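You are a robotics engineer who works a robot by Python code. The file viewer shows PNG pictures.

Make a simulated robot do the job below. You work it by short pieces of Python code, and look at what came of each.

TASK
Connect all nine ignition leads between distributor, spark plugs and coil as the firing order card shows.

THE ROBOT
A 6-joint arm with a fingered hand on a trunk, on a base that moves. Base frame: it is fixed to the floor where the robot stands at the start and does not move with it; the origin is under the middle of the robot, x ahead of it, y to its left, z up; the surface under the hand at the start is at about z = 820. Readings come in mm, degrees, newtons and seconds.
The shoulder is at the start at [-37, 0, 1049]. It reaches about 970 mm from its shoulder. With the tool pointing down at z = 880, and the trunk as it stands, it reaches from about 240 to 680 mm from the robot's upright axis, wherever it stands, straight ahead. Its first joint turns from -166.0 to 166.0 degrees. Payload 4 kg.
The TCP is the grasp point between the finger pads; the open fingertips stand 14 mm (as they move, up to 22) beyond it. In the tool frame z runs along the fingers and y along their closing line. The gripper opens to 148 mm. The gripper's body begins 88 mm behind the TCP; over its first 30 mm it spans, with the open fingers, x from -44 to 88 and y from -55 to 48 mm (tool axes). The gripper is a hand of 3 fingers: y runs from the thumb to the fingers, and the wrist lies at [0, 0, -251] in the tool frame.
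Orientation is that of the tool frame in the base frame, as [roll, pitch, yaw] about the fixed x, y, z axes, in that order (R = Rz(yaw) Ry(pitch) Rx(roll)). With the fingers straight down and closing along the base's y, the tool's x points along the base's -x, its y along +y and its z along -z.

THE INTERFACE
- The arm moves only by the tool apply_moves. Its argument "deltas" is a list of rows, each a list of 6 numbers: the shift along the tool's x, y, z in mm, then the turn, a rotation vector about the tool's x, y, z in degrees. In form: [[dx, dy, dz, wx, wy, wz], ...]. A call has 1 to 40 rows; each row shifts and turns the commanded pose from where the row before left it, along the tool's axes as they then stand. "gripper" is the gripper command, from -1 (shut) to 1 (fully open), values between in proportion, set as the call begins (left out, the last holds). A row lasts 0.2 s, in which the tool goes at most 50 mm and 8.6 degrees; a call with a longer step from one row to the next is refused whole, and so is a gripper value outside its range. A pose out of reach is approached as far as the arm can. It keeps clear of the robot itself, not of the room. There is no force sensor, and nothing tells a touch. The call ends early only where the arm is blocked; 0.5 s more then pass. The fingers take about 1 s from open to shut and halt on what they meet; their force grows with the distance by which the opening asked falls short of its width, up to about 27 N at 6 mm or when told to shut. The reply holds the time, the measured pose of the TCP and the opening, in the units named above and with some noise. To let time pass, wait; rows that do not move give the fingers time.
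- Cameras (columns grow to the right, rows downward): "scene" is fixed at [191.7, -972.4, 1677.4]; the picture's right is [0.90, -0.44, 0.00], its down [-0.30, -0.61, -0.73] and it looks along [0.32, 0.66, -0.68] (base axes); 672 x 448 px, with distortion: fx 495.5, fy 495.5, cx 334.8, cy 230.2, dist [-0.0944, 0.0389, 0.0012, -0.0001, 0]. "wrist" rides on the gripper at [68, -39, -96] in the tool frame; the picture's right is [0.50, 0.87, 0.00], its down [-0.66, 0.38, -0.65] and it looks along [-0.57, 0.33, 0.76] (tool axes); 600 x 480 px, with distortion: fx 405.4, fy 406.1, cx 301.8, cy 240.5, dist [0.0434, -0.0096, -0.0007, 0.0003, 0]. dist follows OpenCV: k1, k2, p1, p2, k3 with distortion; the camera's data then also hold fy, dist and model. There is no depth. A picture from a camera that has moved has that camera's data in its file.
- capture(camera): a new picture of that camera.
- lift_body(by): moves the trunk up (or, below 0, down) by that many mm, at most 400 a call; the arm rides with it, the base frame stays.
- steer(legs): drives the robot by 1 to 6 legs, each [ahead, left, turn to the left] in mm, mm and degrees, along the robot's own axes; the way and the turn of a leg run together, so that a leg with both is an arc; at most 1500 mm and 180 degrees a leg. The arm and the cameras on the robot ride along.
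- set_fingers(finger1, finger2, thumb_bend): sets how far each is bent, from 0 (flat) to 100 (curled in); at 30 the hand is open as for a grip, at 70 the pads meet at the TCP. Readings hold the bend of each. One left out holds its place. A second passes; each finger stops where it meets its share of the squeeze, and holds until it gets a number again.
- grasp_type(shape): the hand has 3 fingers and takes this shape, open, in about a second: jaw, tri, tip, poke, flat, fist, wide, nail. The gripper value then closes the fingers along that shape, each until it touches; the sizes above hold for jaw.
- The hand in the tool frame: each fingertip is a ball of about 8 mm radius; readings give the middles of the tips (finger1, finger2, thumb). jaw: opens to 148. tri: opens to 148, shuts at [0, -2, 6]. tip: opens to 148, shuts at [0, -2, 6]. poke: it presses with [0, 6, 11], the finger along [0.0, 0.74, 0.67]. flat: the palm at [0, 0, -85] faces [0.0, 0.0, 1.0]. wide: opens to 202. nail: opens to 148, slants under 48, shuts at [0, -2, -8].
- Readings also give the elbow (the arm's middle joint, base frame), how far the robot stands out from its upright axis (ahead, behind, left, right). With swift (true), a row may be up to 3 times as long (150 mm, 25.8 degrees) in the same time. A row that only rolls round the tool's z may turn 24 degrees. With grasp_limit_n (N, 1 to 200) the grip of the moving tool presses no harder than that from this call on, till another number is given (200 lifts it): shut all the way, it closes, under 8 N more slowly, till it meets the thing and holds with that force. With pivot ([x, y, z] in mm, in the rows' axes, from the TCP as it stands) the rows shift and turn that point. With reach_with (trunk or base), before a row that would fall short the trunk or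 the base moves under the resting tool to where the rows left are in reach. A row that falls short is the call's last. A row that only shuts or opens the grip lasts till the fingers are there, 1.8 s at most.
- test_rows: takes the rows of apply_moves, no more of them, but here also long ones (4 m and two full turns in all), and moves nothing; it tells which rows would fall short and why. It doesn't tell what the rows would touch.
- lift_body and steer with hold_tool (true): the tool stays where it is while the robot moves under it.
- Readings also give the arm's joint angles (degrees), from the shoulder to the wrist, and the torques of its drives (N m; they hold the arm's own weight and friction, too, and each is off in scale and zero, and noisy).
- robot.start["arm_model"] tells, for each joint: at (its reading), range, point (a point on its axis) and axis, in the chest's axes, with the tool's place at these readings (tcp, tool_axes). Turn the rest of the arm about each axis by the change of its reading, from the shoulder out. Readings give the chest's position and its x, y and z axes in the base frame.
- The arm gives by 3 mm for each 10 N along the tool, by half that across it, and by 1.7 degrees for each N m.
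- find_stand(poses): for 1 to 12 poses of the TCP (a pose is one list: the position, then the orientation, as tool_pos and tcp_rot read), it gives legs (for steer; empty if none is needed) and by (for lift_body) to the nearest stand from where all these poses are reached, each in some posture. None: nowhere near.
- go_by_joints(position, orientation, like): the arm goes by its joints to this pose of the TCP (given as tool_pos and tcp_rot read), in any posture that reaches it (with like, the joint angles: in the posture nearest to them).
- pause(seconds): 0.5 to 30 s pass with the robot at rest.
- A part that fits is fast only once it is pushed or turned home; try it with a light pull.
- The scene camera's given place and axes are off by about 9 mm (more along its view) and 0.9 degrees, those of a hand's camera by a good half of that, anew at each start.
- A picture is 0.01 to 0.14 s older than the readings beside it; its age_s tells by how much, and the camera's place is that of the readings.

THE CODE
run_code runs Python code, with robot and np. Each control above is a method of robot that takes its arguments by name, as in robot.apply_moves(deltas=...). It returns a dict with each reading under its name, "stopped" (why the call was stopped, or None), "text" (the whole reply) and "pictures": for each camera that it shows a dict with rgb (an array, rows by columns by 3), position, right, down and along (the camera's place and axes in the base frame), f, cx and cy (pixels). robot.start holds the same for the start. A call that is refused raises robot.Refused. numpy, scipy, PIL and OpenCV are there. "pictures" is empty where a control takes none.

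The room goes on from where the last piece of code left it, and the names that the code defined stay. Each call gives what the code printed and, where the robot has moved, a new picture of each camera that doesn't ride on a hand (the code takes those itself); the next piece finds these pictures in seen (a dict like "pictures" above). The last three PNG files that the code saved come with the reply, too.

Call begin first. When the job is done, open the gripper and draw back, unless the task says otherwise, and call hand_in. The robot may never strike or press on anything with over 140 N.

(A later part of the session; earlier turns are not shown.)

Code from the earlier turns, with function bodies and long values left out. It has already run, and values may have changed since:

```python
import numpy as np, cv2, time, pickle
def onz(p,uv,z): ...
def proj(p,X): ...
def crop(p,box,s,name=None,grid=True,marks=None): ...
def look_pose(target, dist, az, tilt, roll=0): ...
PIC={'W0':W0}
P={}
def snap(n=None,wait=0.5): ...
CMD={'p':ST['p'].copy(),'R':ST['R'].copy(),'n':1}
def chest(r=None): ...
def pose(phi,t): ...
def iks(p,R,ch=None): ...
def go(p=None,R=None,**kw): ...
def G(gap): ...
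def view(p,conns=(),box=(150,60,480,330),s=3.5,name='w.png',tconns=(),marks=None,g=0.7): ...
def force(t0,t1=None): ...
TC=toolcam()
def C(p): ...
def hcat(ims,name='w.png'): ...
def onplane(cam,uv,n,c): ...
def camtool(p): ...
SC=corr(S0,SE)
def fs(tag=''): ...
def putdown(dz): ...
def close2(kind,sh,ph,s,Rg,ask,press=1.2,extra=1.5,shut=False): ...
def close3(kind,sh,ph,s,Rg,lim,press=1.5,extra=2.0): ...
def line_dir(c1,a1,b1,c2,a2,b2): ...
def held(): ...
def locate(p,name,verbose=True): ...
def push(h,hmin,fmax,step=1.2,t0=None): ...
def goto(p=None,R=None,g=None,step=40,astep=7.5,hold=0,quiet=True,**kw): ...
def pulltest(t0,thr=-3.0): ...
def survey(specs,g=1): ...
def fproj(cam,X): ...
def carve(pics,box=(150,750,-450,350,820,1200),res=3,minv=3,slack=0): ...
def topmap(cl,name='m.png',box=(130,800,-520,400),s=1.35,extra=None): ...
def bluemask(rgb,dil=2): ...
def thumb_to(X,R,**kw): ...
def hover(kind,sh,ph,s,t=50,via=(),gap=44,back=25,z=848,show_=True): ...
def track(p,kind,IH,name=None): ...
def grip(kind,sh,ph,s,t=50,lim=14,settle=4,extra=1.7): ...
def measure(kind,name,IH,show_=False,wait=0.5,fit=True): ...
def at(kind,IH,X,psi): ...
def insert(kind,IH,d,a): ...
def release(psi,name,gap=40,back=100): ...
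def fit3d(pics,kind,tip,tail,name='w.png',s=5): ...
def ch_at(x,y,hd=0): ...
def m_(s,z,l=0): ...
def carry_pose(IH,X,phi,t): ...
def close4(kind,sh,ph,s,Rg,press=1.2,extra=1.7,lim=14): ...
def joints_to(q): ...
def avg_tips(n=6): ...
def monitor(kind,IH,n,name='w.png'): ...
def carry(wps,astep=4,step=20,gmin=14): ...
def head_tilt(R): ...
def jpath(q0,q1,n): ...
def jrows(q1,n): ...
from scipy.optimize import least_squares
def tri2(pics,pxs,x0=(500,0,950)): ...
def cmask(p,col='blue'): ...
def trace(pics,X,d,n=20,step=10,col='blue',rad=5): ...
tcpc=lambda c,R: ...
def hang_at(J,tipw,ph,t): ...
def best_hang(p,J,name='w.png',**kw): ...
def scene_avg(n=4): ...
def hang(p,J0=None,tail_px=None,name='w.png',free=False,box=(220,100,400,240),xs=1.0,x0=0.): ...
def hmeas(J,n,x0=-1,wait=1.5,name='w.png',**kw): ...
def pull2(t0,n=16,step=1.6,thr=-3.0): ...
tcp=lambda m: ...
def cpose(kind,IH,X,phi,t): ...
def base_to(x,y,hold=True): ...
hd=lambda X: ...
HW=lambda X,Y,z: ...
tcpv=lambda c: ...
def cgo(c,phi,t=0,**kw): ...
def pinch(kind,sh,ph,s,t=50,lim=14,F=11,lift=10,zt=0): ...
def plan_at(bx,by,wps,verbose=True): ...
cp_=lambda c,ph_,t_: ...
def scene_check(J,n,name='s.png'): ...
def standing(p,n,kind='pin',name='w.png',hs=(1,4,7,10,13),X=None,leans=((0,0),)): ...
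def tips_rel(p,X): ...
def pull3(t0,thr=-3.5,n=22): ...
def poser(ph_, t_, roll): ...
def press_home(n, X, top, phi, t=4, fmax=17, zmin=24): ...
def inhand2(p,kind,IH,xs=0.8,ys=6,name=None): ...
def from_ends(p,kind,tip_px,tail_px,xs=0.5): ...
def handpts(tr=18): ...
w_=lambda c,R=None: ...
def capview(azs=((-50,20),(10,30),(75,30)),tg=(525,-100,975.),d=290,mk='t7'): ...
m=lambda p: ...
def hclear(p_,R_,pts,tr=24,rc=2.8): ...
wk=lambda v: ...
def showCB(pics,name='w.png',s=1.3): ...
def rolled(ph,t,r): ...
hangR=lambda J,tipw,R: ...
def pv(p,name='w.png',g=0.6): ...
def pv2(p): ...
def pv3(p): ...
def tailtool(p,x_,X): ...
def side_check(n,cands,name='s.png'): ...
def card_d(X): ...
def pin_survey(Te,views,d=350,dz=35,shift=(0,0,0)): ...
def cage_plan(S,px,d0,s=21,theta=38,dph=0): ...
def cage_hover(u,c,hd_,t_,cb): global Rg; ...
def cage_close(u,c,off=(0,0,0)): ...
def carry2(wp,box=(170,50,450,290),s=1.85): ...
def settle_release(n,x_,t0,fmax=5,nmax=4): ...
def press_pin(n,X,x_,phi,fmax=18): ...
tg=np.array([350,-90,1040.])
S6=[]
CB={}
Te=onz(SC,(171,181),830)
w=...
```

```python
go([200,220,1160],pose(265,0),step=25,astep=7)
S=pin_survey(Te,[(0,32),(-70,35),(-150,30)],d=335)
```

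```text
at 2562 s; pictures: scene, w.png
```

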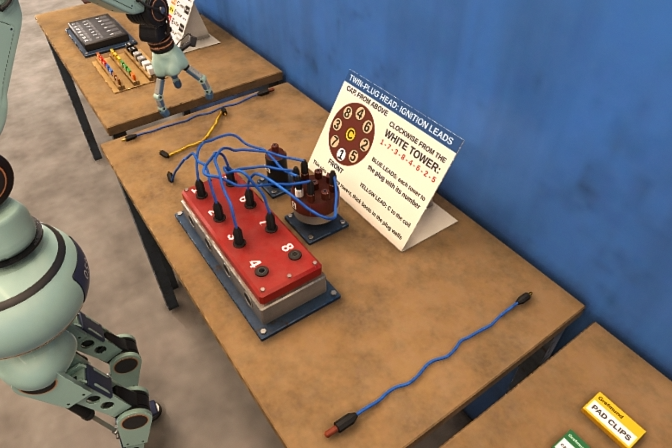

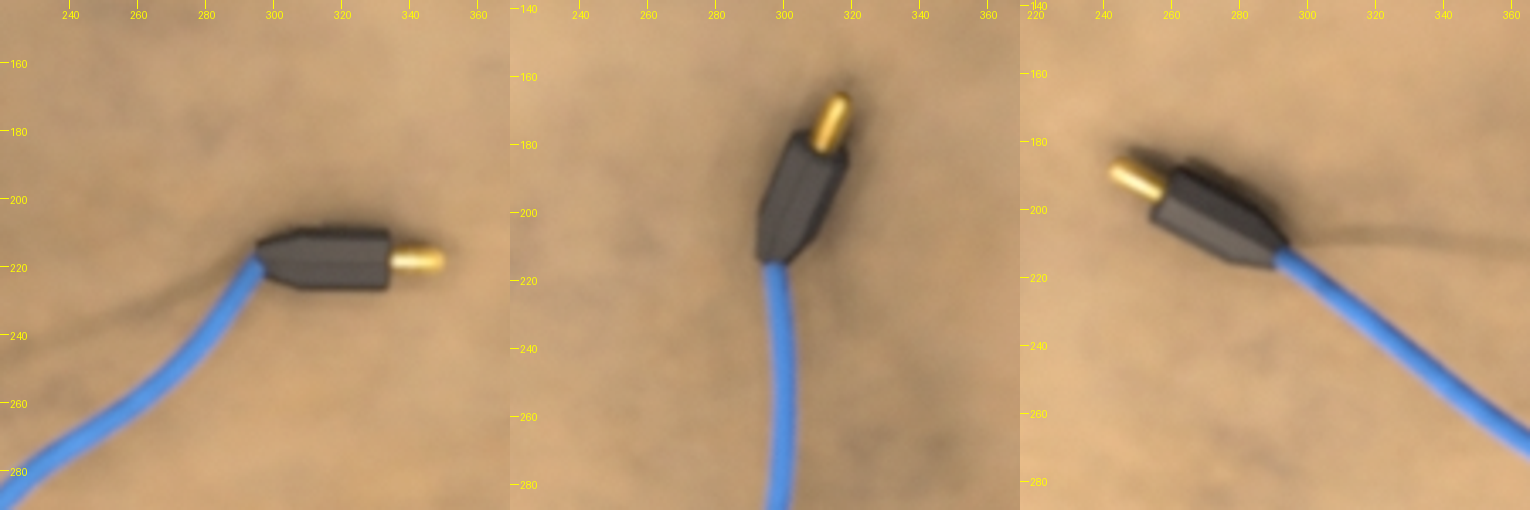

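```python
T2,cb2,u2,c2,hd2,t2_=cage_plan(S,[(295.5,217.5),(297,215),(292.5,214)],[0.25,-0.55,0.8])
hcat([view(s_,box=(200,150,400,350),s=2.5,name=None,marks=[tuple(proj(C(s_),x)) for x in cb2]) for s_ in S],'w.png')
W2=[cp_(c2,hd2,t2_),cp_([270,170,1000],110,12),cp_([300,90,1160],105,15),cp_([390,-20,1200],95,18),cp_([480,-130,1160],85,18),cp_([545,-190,1090],75,18),cp_([552,-178,1015],70,18)]
for b in [(-104,-60),(-105,50),(-50,-60),(0,-60),(0,-160)]: plan_at(*b,W2)
```

```text
tail [250.39 209.65 830.83] 1.4 u [-0.24  0.5  -0.83] heading 116 elev 56 t -4 c [256.68 200.58 848.86]
[(250, 210, 831), (256, 201, 848), (261, 191, 865), (264, 178, 880), (266, 163, 894), (271, 150, 908), (277, 139, 923), (283, 126, 938)]
(-104, -60) margin 31 jump 8 q5 25 113/-16/24/116 115/15/40/82 104/15/66/80 84/18/78/75 63/19/82/76 46/19/81/83 55/20/69/85
(-105, 50) margin -999 jump 24 q5 17 124/-21/16/109 121/16/41/66 105/15/69/65 79/18/83/64 49/18/90/69 0/20/106/83 31/19/83/81
(-50, -60) margin 22 jump 10 q5 20 121/-21/20/125 125/16/36/84 113/15/63/81 96/18/75/74 79/19/76/73 67/20/73/78 73/22/61/80
(0, -60) margin 14 jump 12 q5 16 128/-26/16/136 132/17/32/86 121/15/62/83 105/18/73/72 90/19/73/70 80/21/67/74 86/23/56/76
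(0, -160) margin 25 jump 6 q5 26 113/-17/26/134 121/14/33/102 115/14/58/98 105/18/68/87 95/19/68/81 88/21/61/83 93/24/50/84
at 2562 s; pictures: w.png
```

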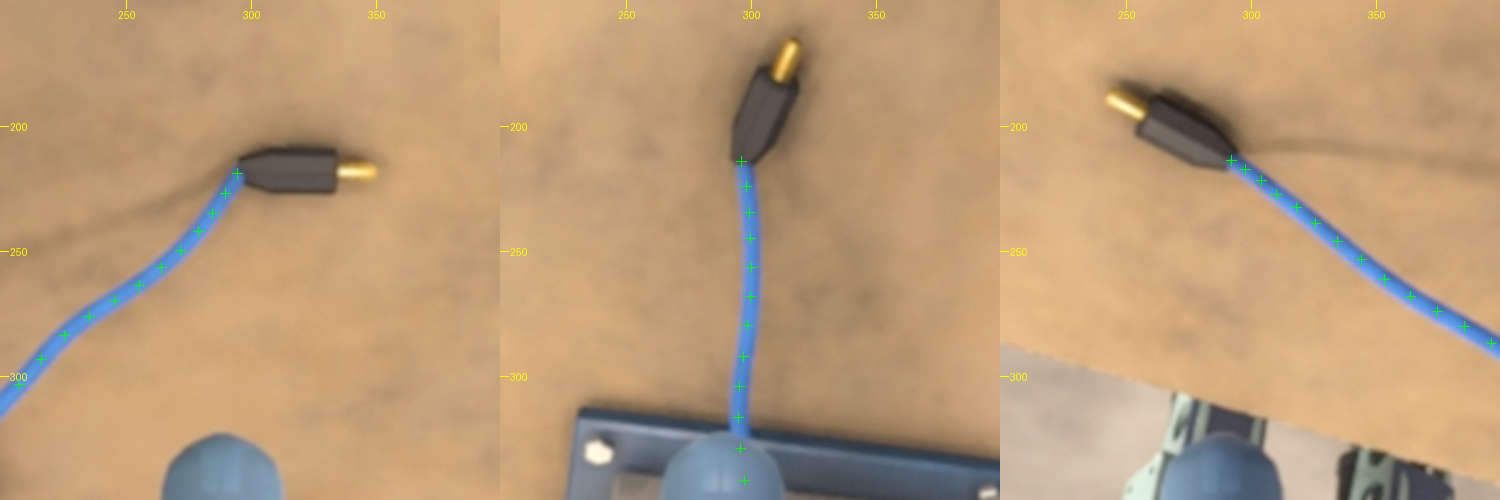

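```python
c2=cb2[2].copy(); go([290,230,1050],pose(113,0),step=20,astep=6,g=G(30))
pA=cage_hover(u2,c2,113,0,cb2)
```

```text
path: margin 33 jump 6 min|q5| 41 end [-34.  22.   0. 114.  -4.  41. 103.]
path: margin 32 jump 4 min|q5| 29 end [-34.  32.   0. 115.  -5.  29. 105.]
path: margin 32 jump 3 min|q5| 24 end [-34.  37.   0. 115.  -6.  24. 106.]
path: margin 32 jump 1 min|q5| 23 end [-35.  40.   0. 114.  -7.  23. 108.]
[-0.03 -0.55  0.83] [357, 316, 305, 307] [63, 6, 6, 7]
at 2569 s; pictures: scene, w.png
```

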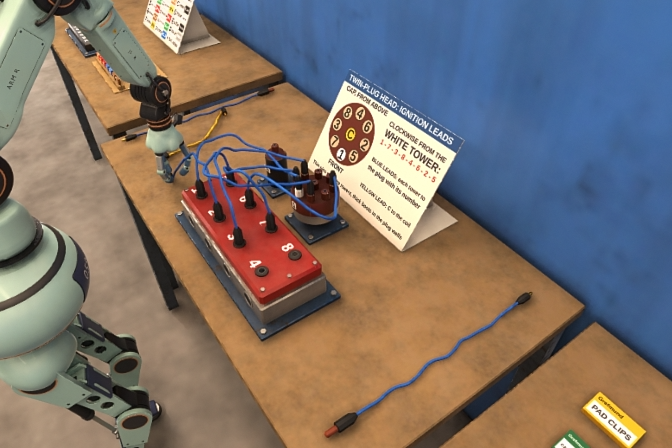

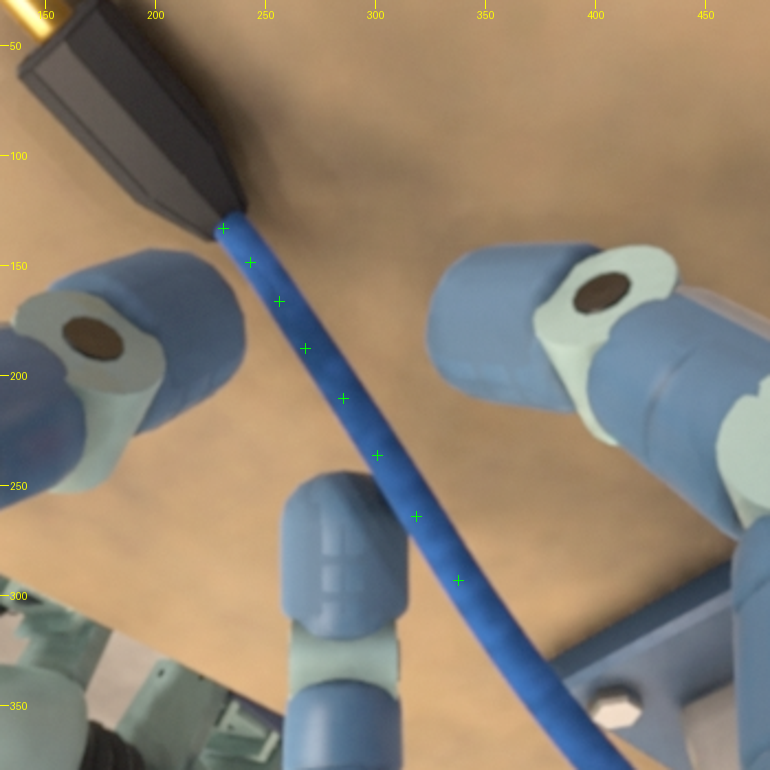

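```python
cage_close(u2,c2,(0.5,0,0))
carry2([cp_([270,180,980],110,10),cp_([290,120,1110],102,16),cp_([345,35,1205],90,20),cp_([425,-60,1220],78,22),cp_([500,-150,1180],68,22)],box=(140,20,420,280))
pC=snap('b',1.0); fs(); view(pC,box=(100,0,600,480),s=1.7,name='w2.png')
```

```text
0.0 [67.0, 68.0, 70.0] [[10.2, 4.8, 8.8], [-8.6, 5.0, 8.0], [0.0, -8.1, 8.4]]
 0.0 [68.0, 69.0, 70.0] [[9.3, 3.4, 7.5], [-8.3, 3.0, 7.8], [0.0, -8.1, 8.4]]
path: margin 31 jump 7 min|q5| 31 end [-27.  23.   0. 115.  13.  38.  86.]
path: margin 32 jump 4 min|q5| 41 end [-16.   9.   0. 111.  18.  56.  83.]
path: margin 39 jump 4 min|q5| 59 end [-1.  8.  0. 96. 21. 72. 84.]
path: margin 37 jump 5 min|q5| 74 end [10. 19.  0. 79. 23. 78. 86.]
path: margin 35 jump 5 min|q5| 78 end [17. 33.  0. 62. 24. 80. 90.]
 0.0 [68.0, 69.0, 70.0] [[9.3, 3.4, 7.5], [-8.3, 3.0, 7.8], [0.6, -7.7, 7.8]]
at 2599 s; pictures: scene, w.png, s.png, w2.png
```

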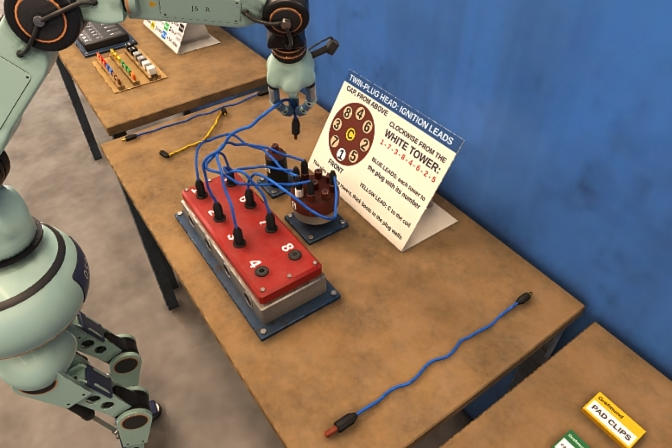

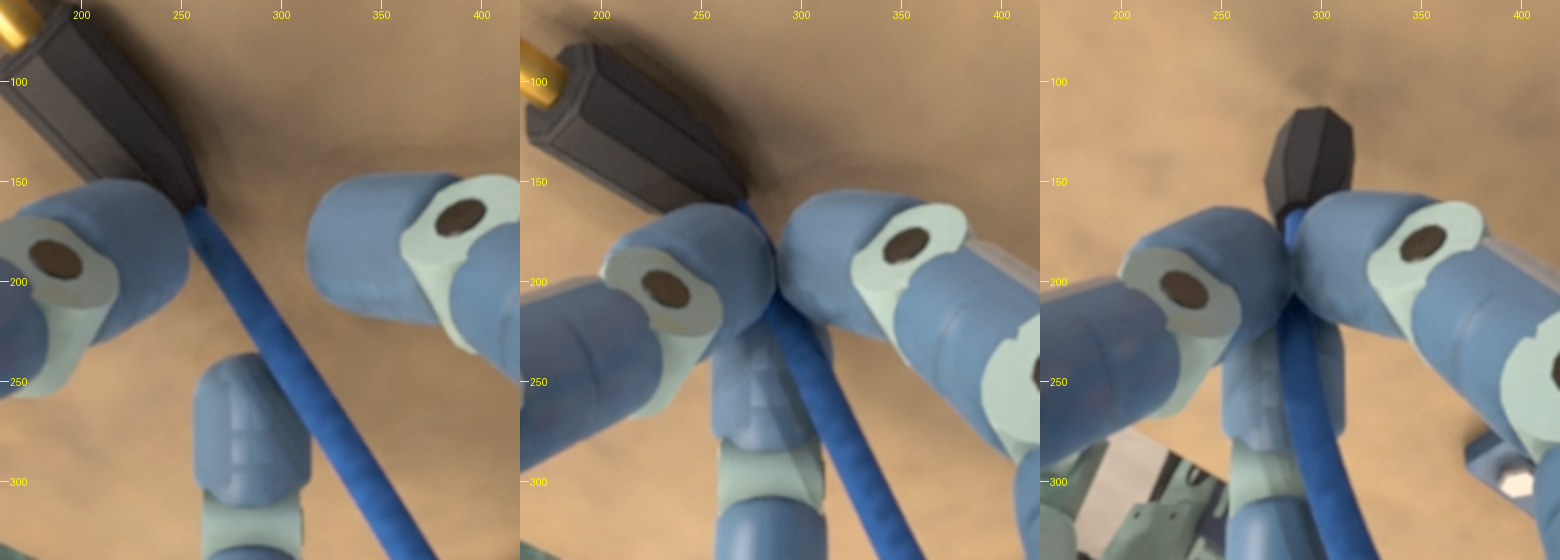

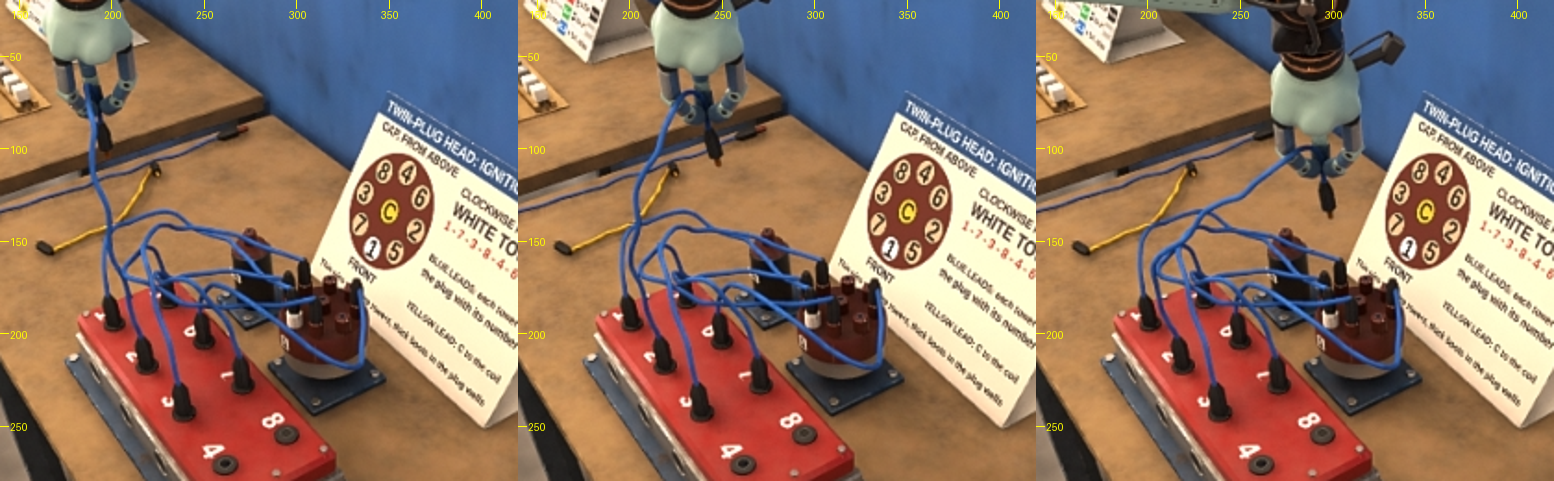

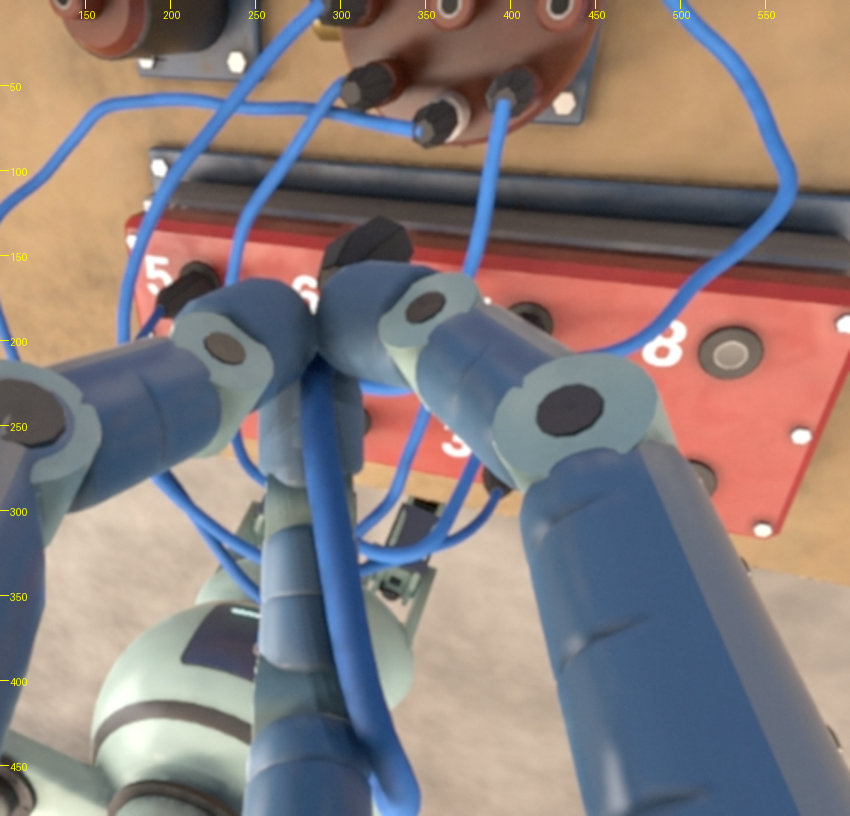

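```python
R2=rolled(58,3,9)
w=(tcpc(np.array([550,-172,1085.]),R2),R2); carry2([(tcpc(np.array([535,-180,1130.]),rolled(62,10,5)),rolled(62,10,5)),w],box=(170,40,420,270),s=3)
pC=snap('b',1.5); fs(); view(pC,box=(200,20,450,270),s=3.4,name='w2.png',g=0.7)
```

```text
path: margin 25 jump 13 min|q5| 84 end [ 15.  49.   0.  40.  12.  90. 103.]
path: margin -999 jump 22 min|q5| 95 end [ 12.  68.   0.   9.   7. 107. 112.]
Traceback (most recent call last):
  File "code329", line 2, in <module>
    w=(tcpc(np.array([550,-172,1085.]),R2),R2); carry2([(tcpc(np.array([535,-180,1130.]),rolled(62,10,5)),rolled(62,10,5)),w],box=(170,40,420,270),s=3)
                                                ~~~~~~^^^^^^^^^^^^^^^^^^^^^^^^^^^^^^^^^^^^^^^^^^^^^^^^^^^^^^^^^^^^^^^^^^^^^^^^^^^^^^^^^^^^^^^^^^^^^^^^^
  File "code317", line 9, in carry2
    if not ok: raise RuntimeError('plan')
               ^^^^^^^^^^^^^^^^^^^^^^^^^^
RuntimeError: plan
at 2599 s; pictures: none, as the robot has not moved
```

```python
base_to(10,-150,hold=True)
carry2([(tcpc(np.array([535,-180,1130.]),rolled(62,10,5)),rolled(62,10,5)),w],box=(170,40,420,270),s=3)
pC=snap('b',1.5); fs(); view(pC,box=(200,20,450,270),s=3.4,name='w2.png',g=0.7)
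```

```text
base [9.5, -148.8, -0.4] None gap 0.0
path: margin 46 jump 7 min|q5| 67 end [  8.  23.   0.  86.  13.  69. 105.]
path: margin 43 jump 5 min|q5| 70 end [  5.  31.   0.  79.   7.  72. 114.]
 0.0 [69.0, 69.0, 70.0] [[8.2, 2.5, 6.8], [-8.0, 4.7, 7.1], [0.6, -7.7, 7.8]]
at 2611 s; pictures: scene, s.png, w2.png
```

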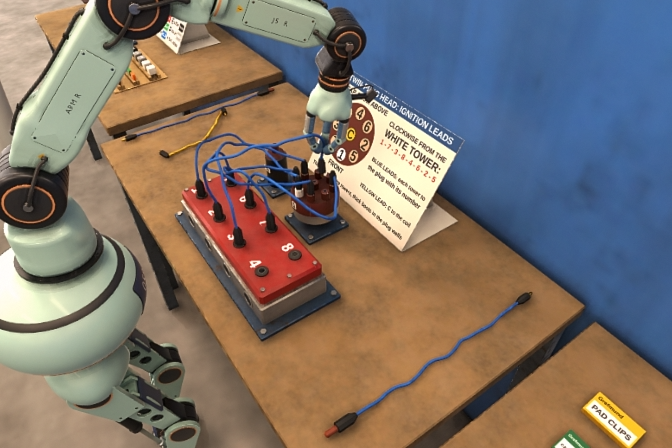

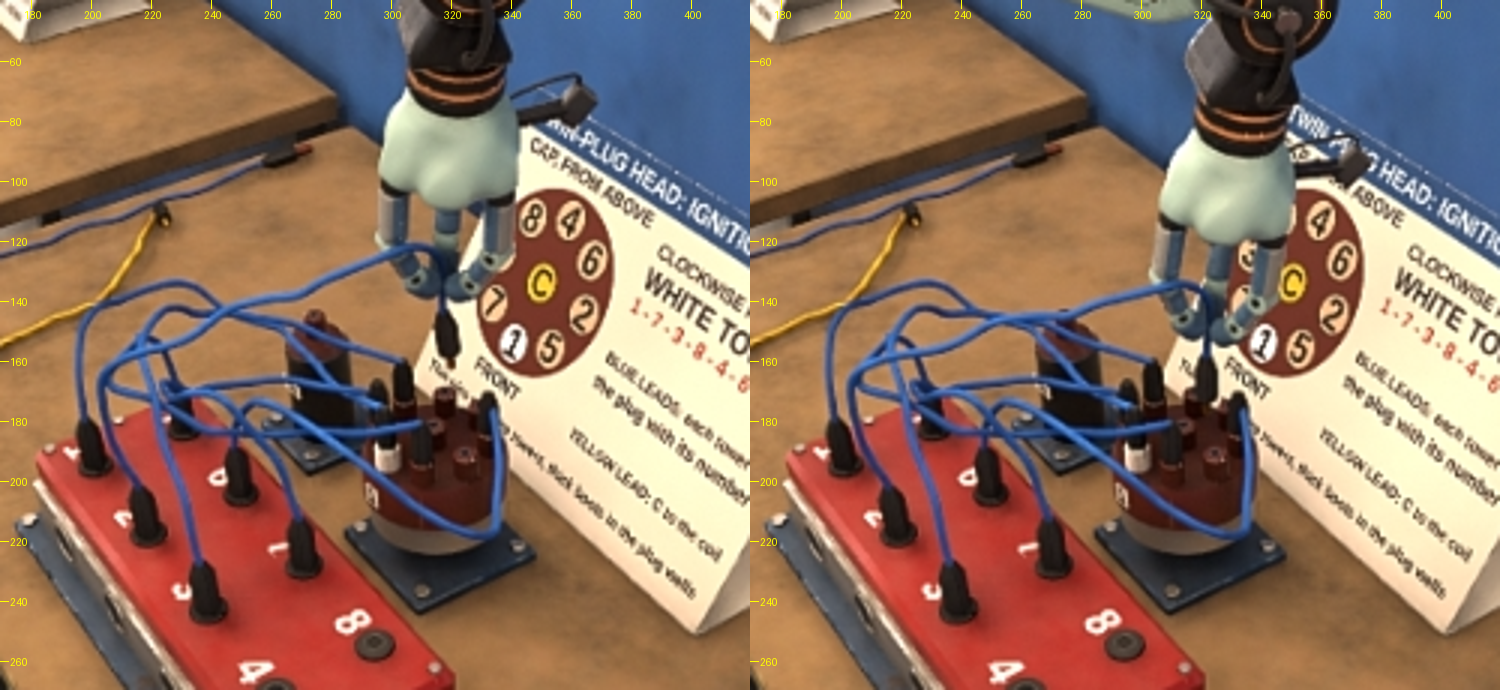

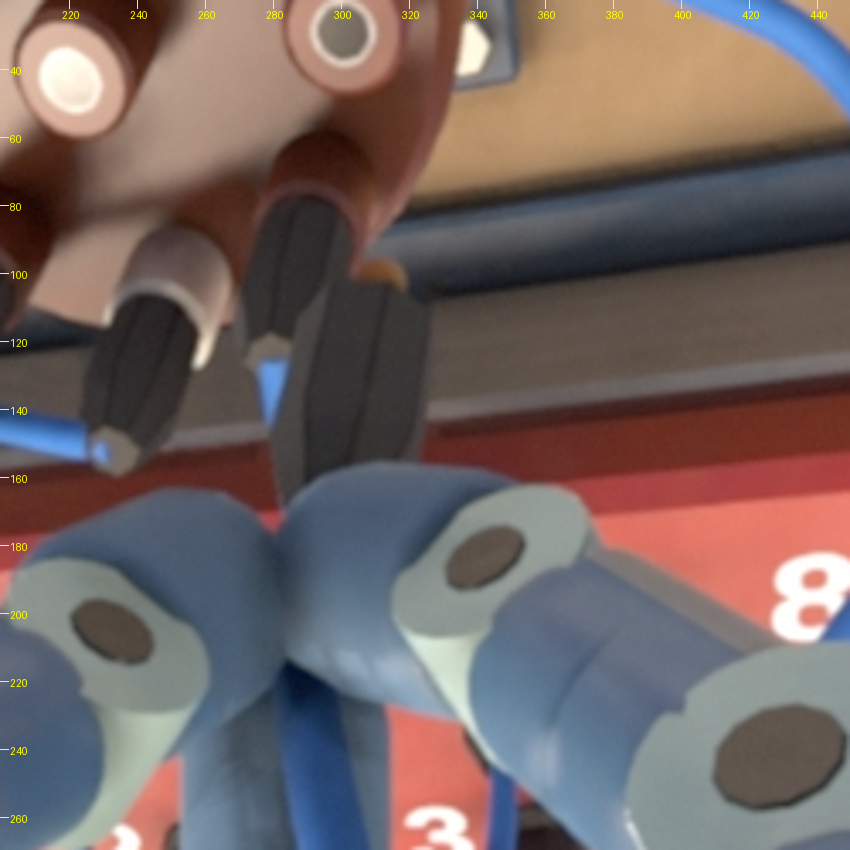

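```python
J=onplane(TC,(294,176),[1,0,0],1.0); print(J)
J,d=hmeas(J,'t2',x0=1.0,name=None,wait=0.5)
go(*hangR(J,P['t2']+[0,0,15],R2),step=5)
J,d=hmeas(J,'t2',x0=1.0); scene_check(J,'t2'); view(PIC['hang'],box=(150,0,450,260),s=2.8,name='w2.png',marks=[tuple(proj(C(PIC['hang']),P[k])) for k in ('t2','tC','t4','t8')])
```

```text
[ 1.    2.88 27.1 ]
hang J [ 1.1   3.99 28.49] ang [ 0.01 -0.01] res 0.17 n 69 score 44 tip world [ 546.85 -174.96 1012.14]
rings [('t2', np.float64(4.32))] off [ 0.24 -1.92  0.08] rms 0.22
tip-socket [-10.45 -10.27  54.92]
hang J [ 0.94  1.7  21.2 ] ang [-0.01  0.01] res 0.24 n 70 score 54 tip world [ 559.37 -162.59  978.96]
rings [('t2', np.float64(4.32)), ('tC', np.float64(4.34))] off [ 0.61 -1.14  0.18] rms 0.22
tip-socket [ 1.7   1.31 21.65]
at 2620 s; pictures: scene, w.png, s.png, w2.png
```

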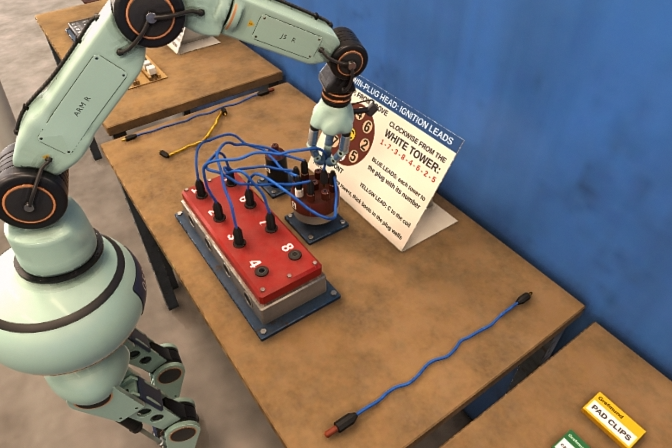

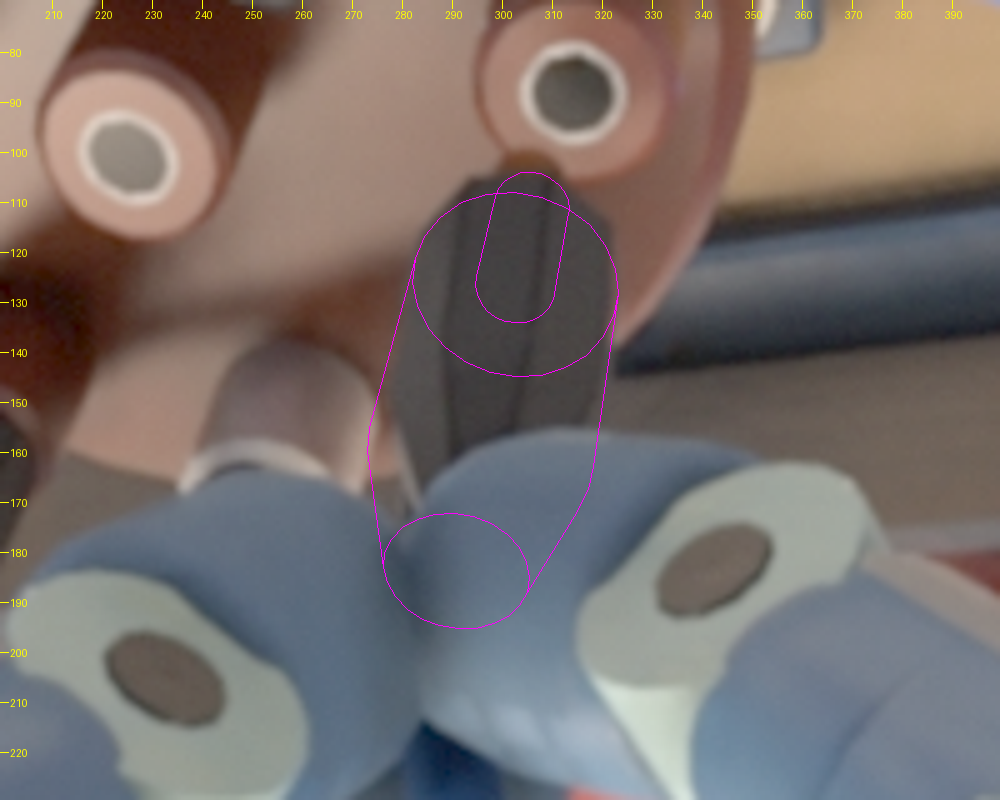

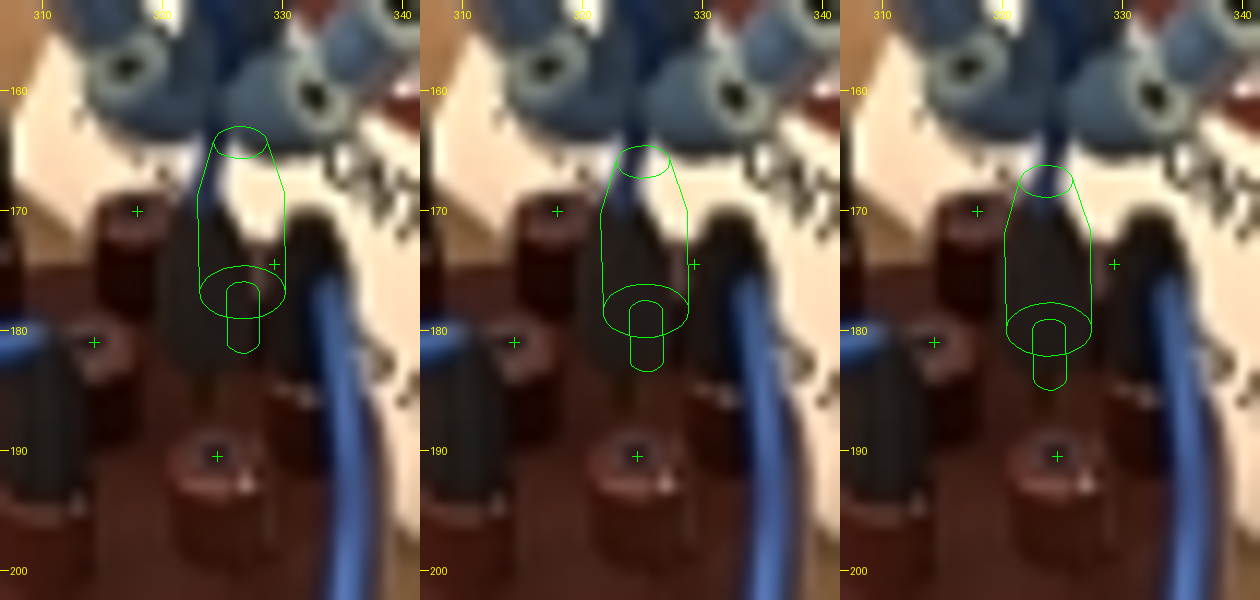

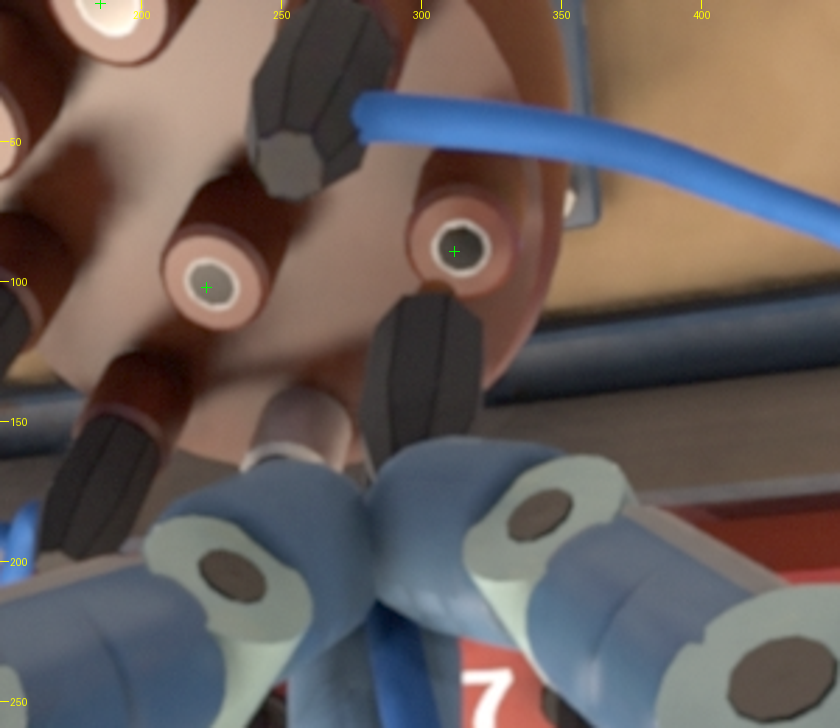

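```python
def tip2(p,wpx,spx,n,hole_px=None):
    cam,t_,R_=camtool(p); X=locate(p,n,False); X=P[n].copy() if X is None else X
    SC2=dict(SC); SC2['cx']=SC['cx']+0.45; SC2['cy']=SC['cy']-0.75
    so=np.zeros(2) if hole_px is None else np.array(hole_px)-proj(SC2,P[n])
    r=least_squares(lambda Y:np.r_[(proj(cam,X+Y)-wpx),(proj(SC2,P[n]+Y)+so-spx)*2.5],np.array([0,0,15.]))
    tipw=X+r.x; J=R_.T@(tipw+[0,0,48.6]-t_); print('tip-socket',r.x,'res',r.fun.round(1),'J',J); return J,-r.x
J,d=tip2(PIC['hang'],(305.8,104.5),(323.1,186.3),'t2',(324.5,190.3))
```

```text
tip-socket [-2.05  2.78 10.67] res [-0.   0.   0.1  0. ] J [-1.29  3.05 32.6 ]
at 2620 s; pictures: none, as the robot has not moved
```

```python
goto(CMD['p']+d+[0,0,5],step=3); p=snap('hang',1.5)
def both(p,n,name='w.png'):
    c=proj(C(p),P[n]); I1=view(p,box=(round(c[0])-45,round(c[1])-30,round(c[0])+35,round(c[1])+60),s=8,name=None,g=0.55)
    ps=scene_avg(); c=proj(SC,P[n]); box=np.array([round(c[0])-13,round(c[1])-28,round(c[0])+13,round(c[1])+8]); a=np.clip((ps['rgb']/255.)**0.5*300,0,255).astype(np.uint8); I2=crop(a,box,20); hcat([I1,I2],name)
both(p,'t2')
```

```text
at 2622 s; pictures: scene, w.png
```

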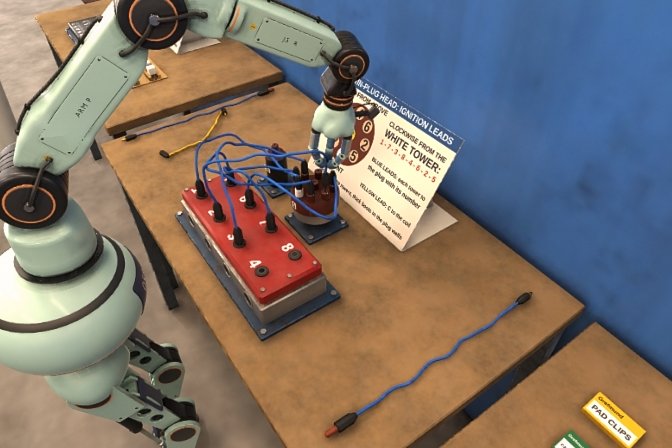

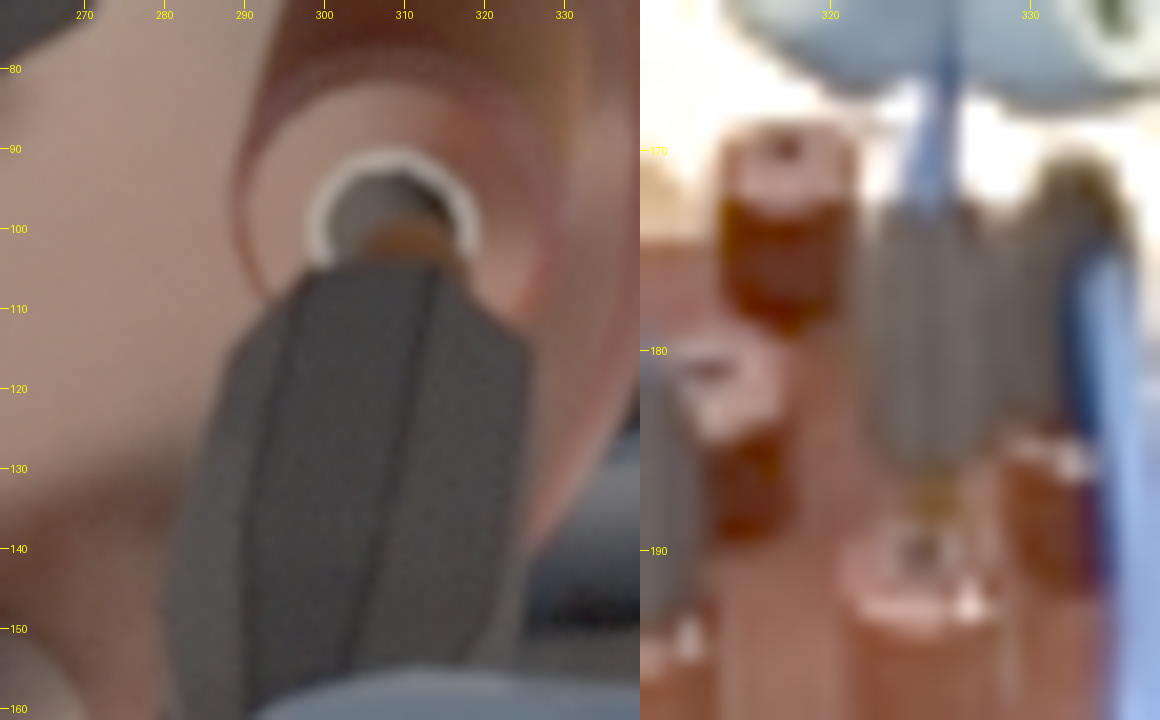

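```python
J,d=tip2(p,(311,104.3),(325.3,188.3),'t2',(324.6,190.1))
goto(CMD['p']+np.r_[d[:2]*0.85,0],step=2); p=snap('hang',2); both(p,'t2','w2.png')
h,t0=push(-d[2],-10,4.5,step=1.2); p=snap('a',0.5); x_,X2=standing(p,'t2',hs=(5,8,11,13)); both(p,'t2','s.png')
```

```text
tip-socket [ 1.39 -1.54  5.92] res [-0.1  0.1  0.2  0.1] J [ 0.8   4.47 30.12]
3.3:(-0,0,0.2) 2.1:(-0,0,0.1) 0.9:(-0,1,-0.7) -0.3:(0,0,0.3) -1.5:(-0,0,-0.7) -2.7:(1,0,0.4) -3.9:(-0,0,1.9) -5.1:(-0,0,1.6) -6.3:(-0,0,1.8) -7.5:(-0,-0,3.1) -8.7:(0,-0,2.9) -9.9:(0,0,2.8) -11.1:(-0,0,3.4)
standing: shoulder 8.8 above, lean (x,y) -0.9 1.7 deg score 62 | others [(51, 12.3, 1.0, 1.0), (51, 12.3, 0.0, 1.0), (48, 12.3, 1.0, 1.0)]
at 2632 s; pictures: scene, w2.png, w.png, s.png
```

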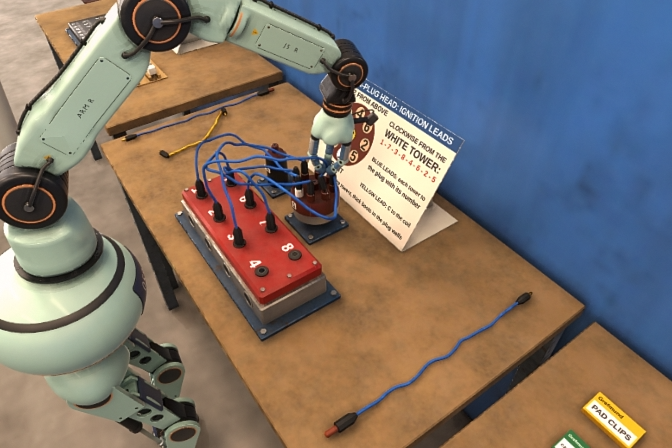

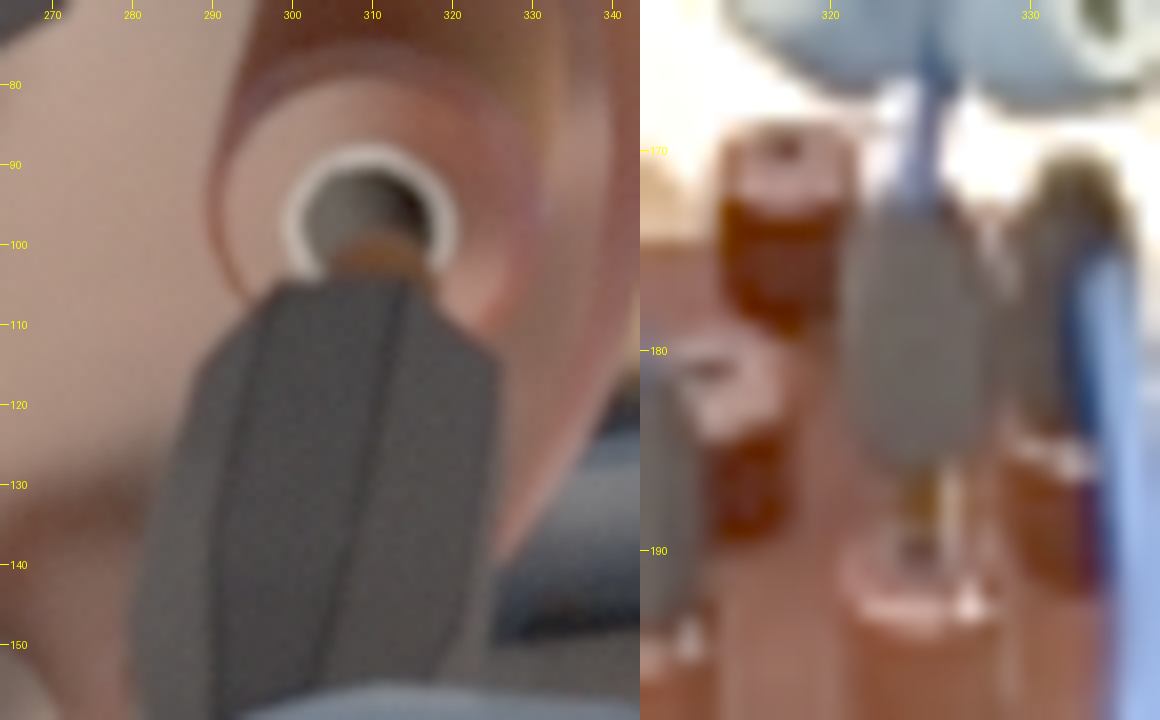

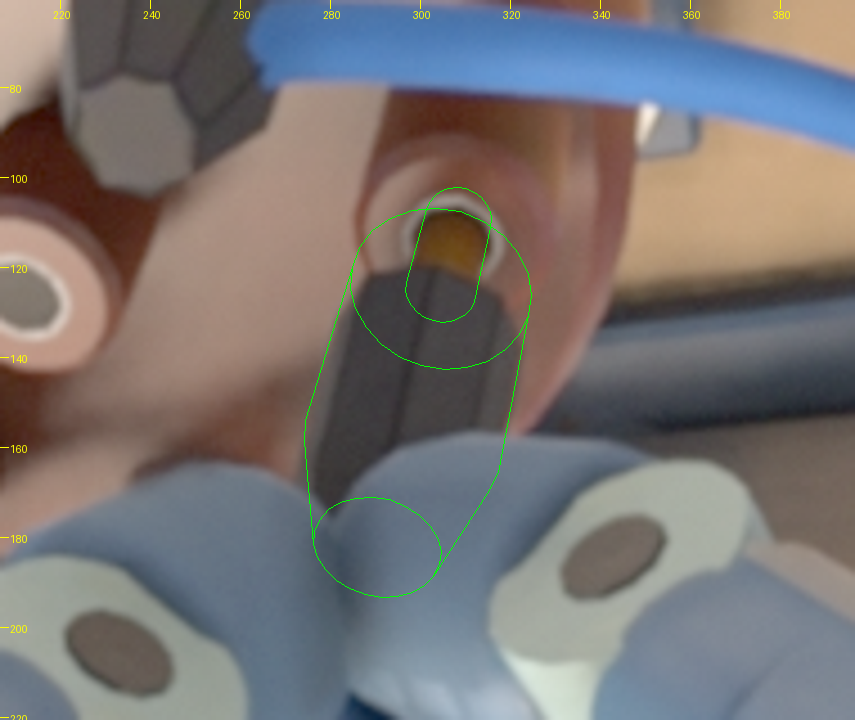

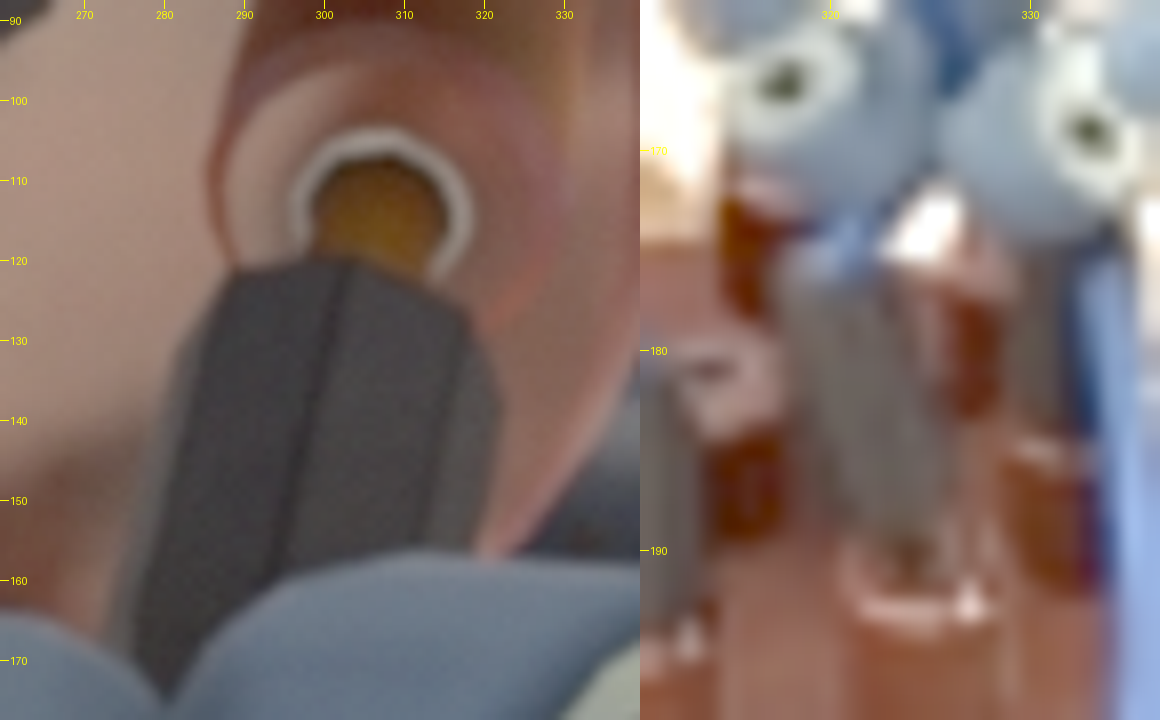

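```python
out=[]
for k in range(3): goto(CMD['p']+[2.8,-0.3,0.3],step=2); out.append(force(t0).round(1))
print(out); p=snap('a',0.5); both(p,'t2')
```

```text
[array([-1.2,  0.9,  2.7]), array([-1.3,  0.5,  1.8]), array([-1. ,  0.8,  1.8])]
at 2635 s; pictures: scene, w.png
```

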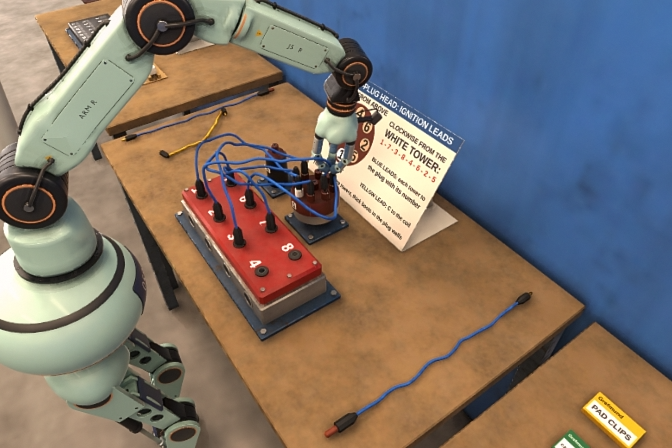

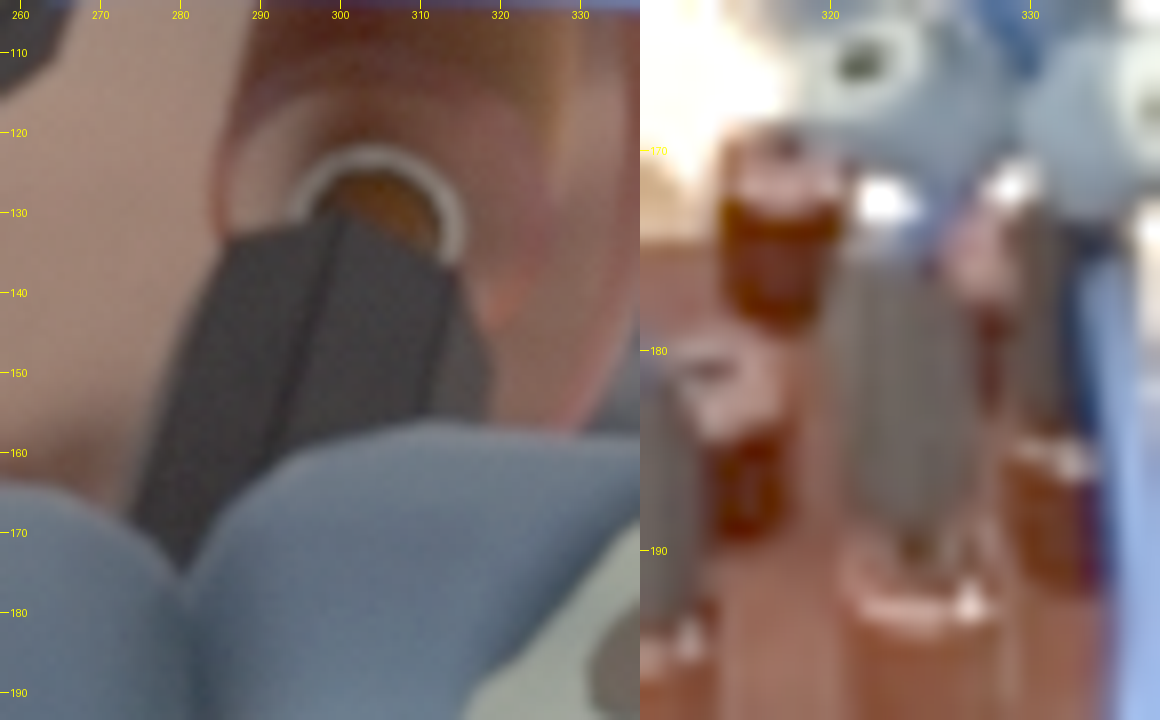

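```python
out=[]; goto(CMD['p']+[2,-0.5,0],step=2)
for k in range(4):
    goto(CMD['p']+[0.7,-0.1,-1.6],step=2); out.append(force(t0).round(1))
    if out[-1][2]>5.5: break
print(out); p=snap('a',0.5); both(p,'t2')
```

```text
[array([-1. ,  0.5,  2.2]), array([-1.4,  0.9,  2. ]), array([-1.4,  0.5,  2.5]), array([-1.9,  1.2,  2.8])]
at 2639 s; pictures: scene, w.png
```

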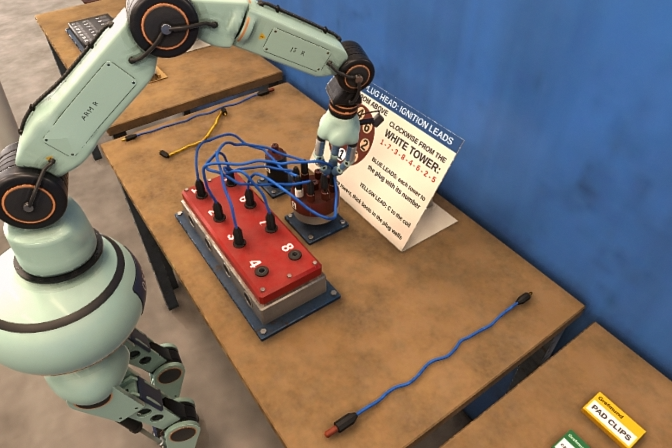

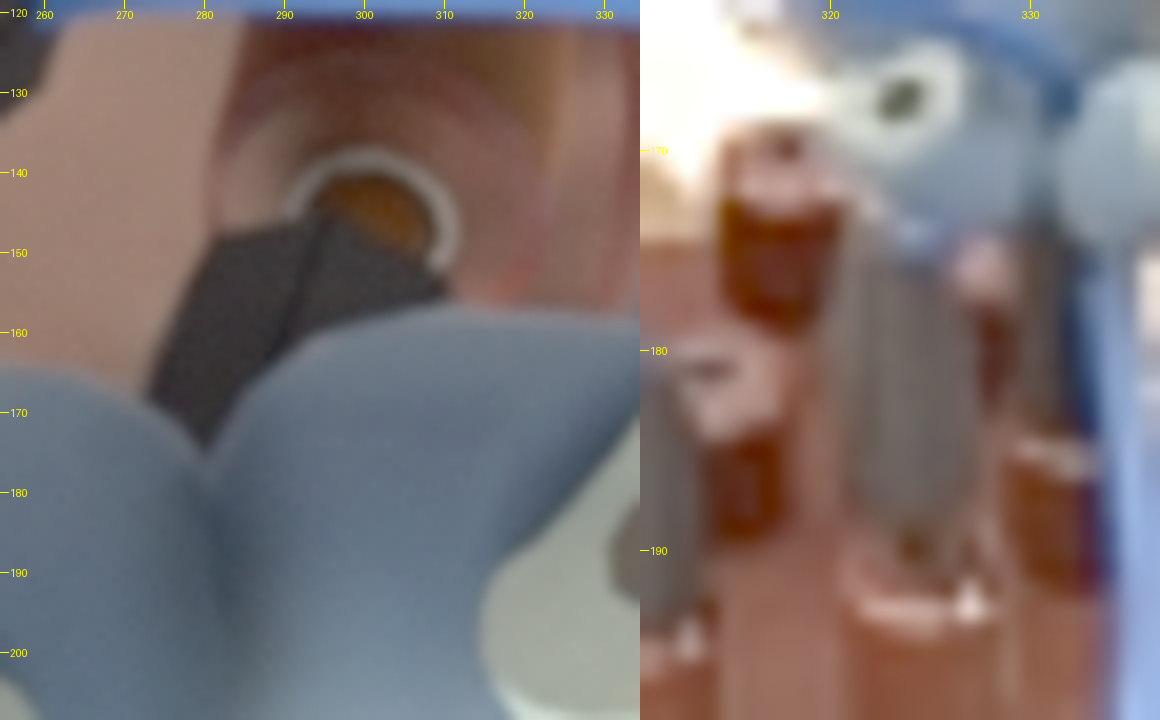

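```python
out=[]; goto(CMD['p']+[1.5,-0.5,0],step=2)
for k in range(7):
    goto(CMD['p']+[0.2,0,-1.5],step=2); out.append(force(t0).round(1))
    if out[-1][2]>7.5: break
print(out); p=snap('a',0.5); both(p,'t2'); cam,t_,R_=camtool(p); print([(t_+R_@x-P['t2']).round(1) for x in p['tips']],(P['t6']-P['t2']).round())
```

```text
[array([-2. ,  1. ,  3.5]), array([-2.4,  1. ,  4.1]), array([-2.3,  1.2,  4.8]), array([-2.6,  1.2,  5.3]), array([-2.6,  1. ,  5.7]), array([-2.5,  1.3,  6. ]), array([0.3, 0.4, 5.4])]
[array([26.3, -9.1, 46.5]), array([12.2, -1.5, 48.8]), array([25.3,  3.6, 47.2])] [28. 18.  0.]
at 2643 s; pictures: scene, w.png
```

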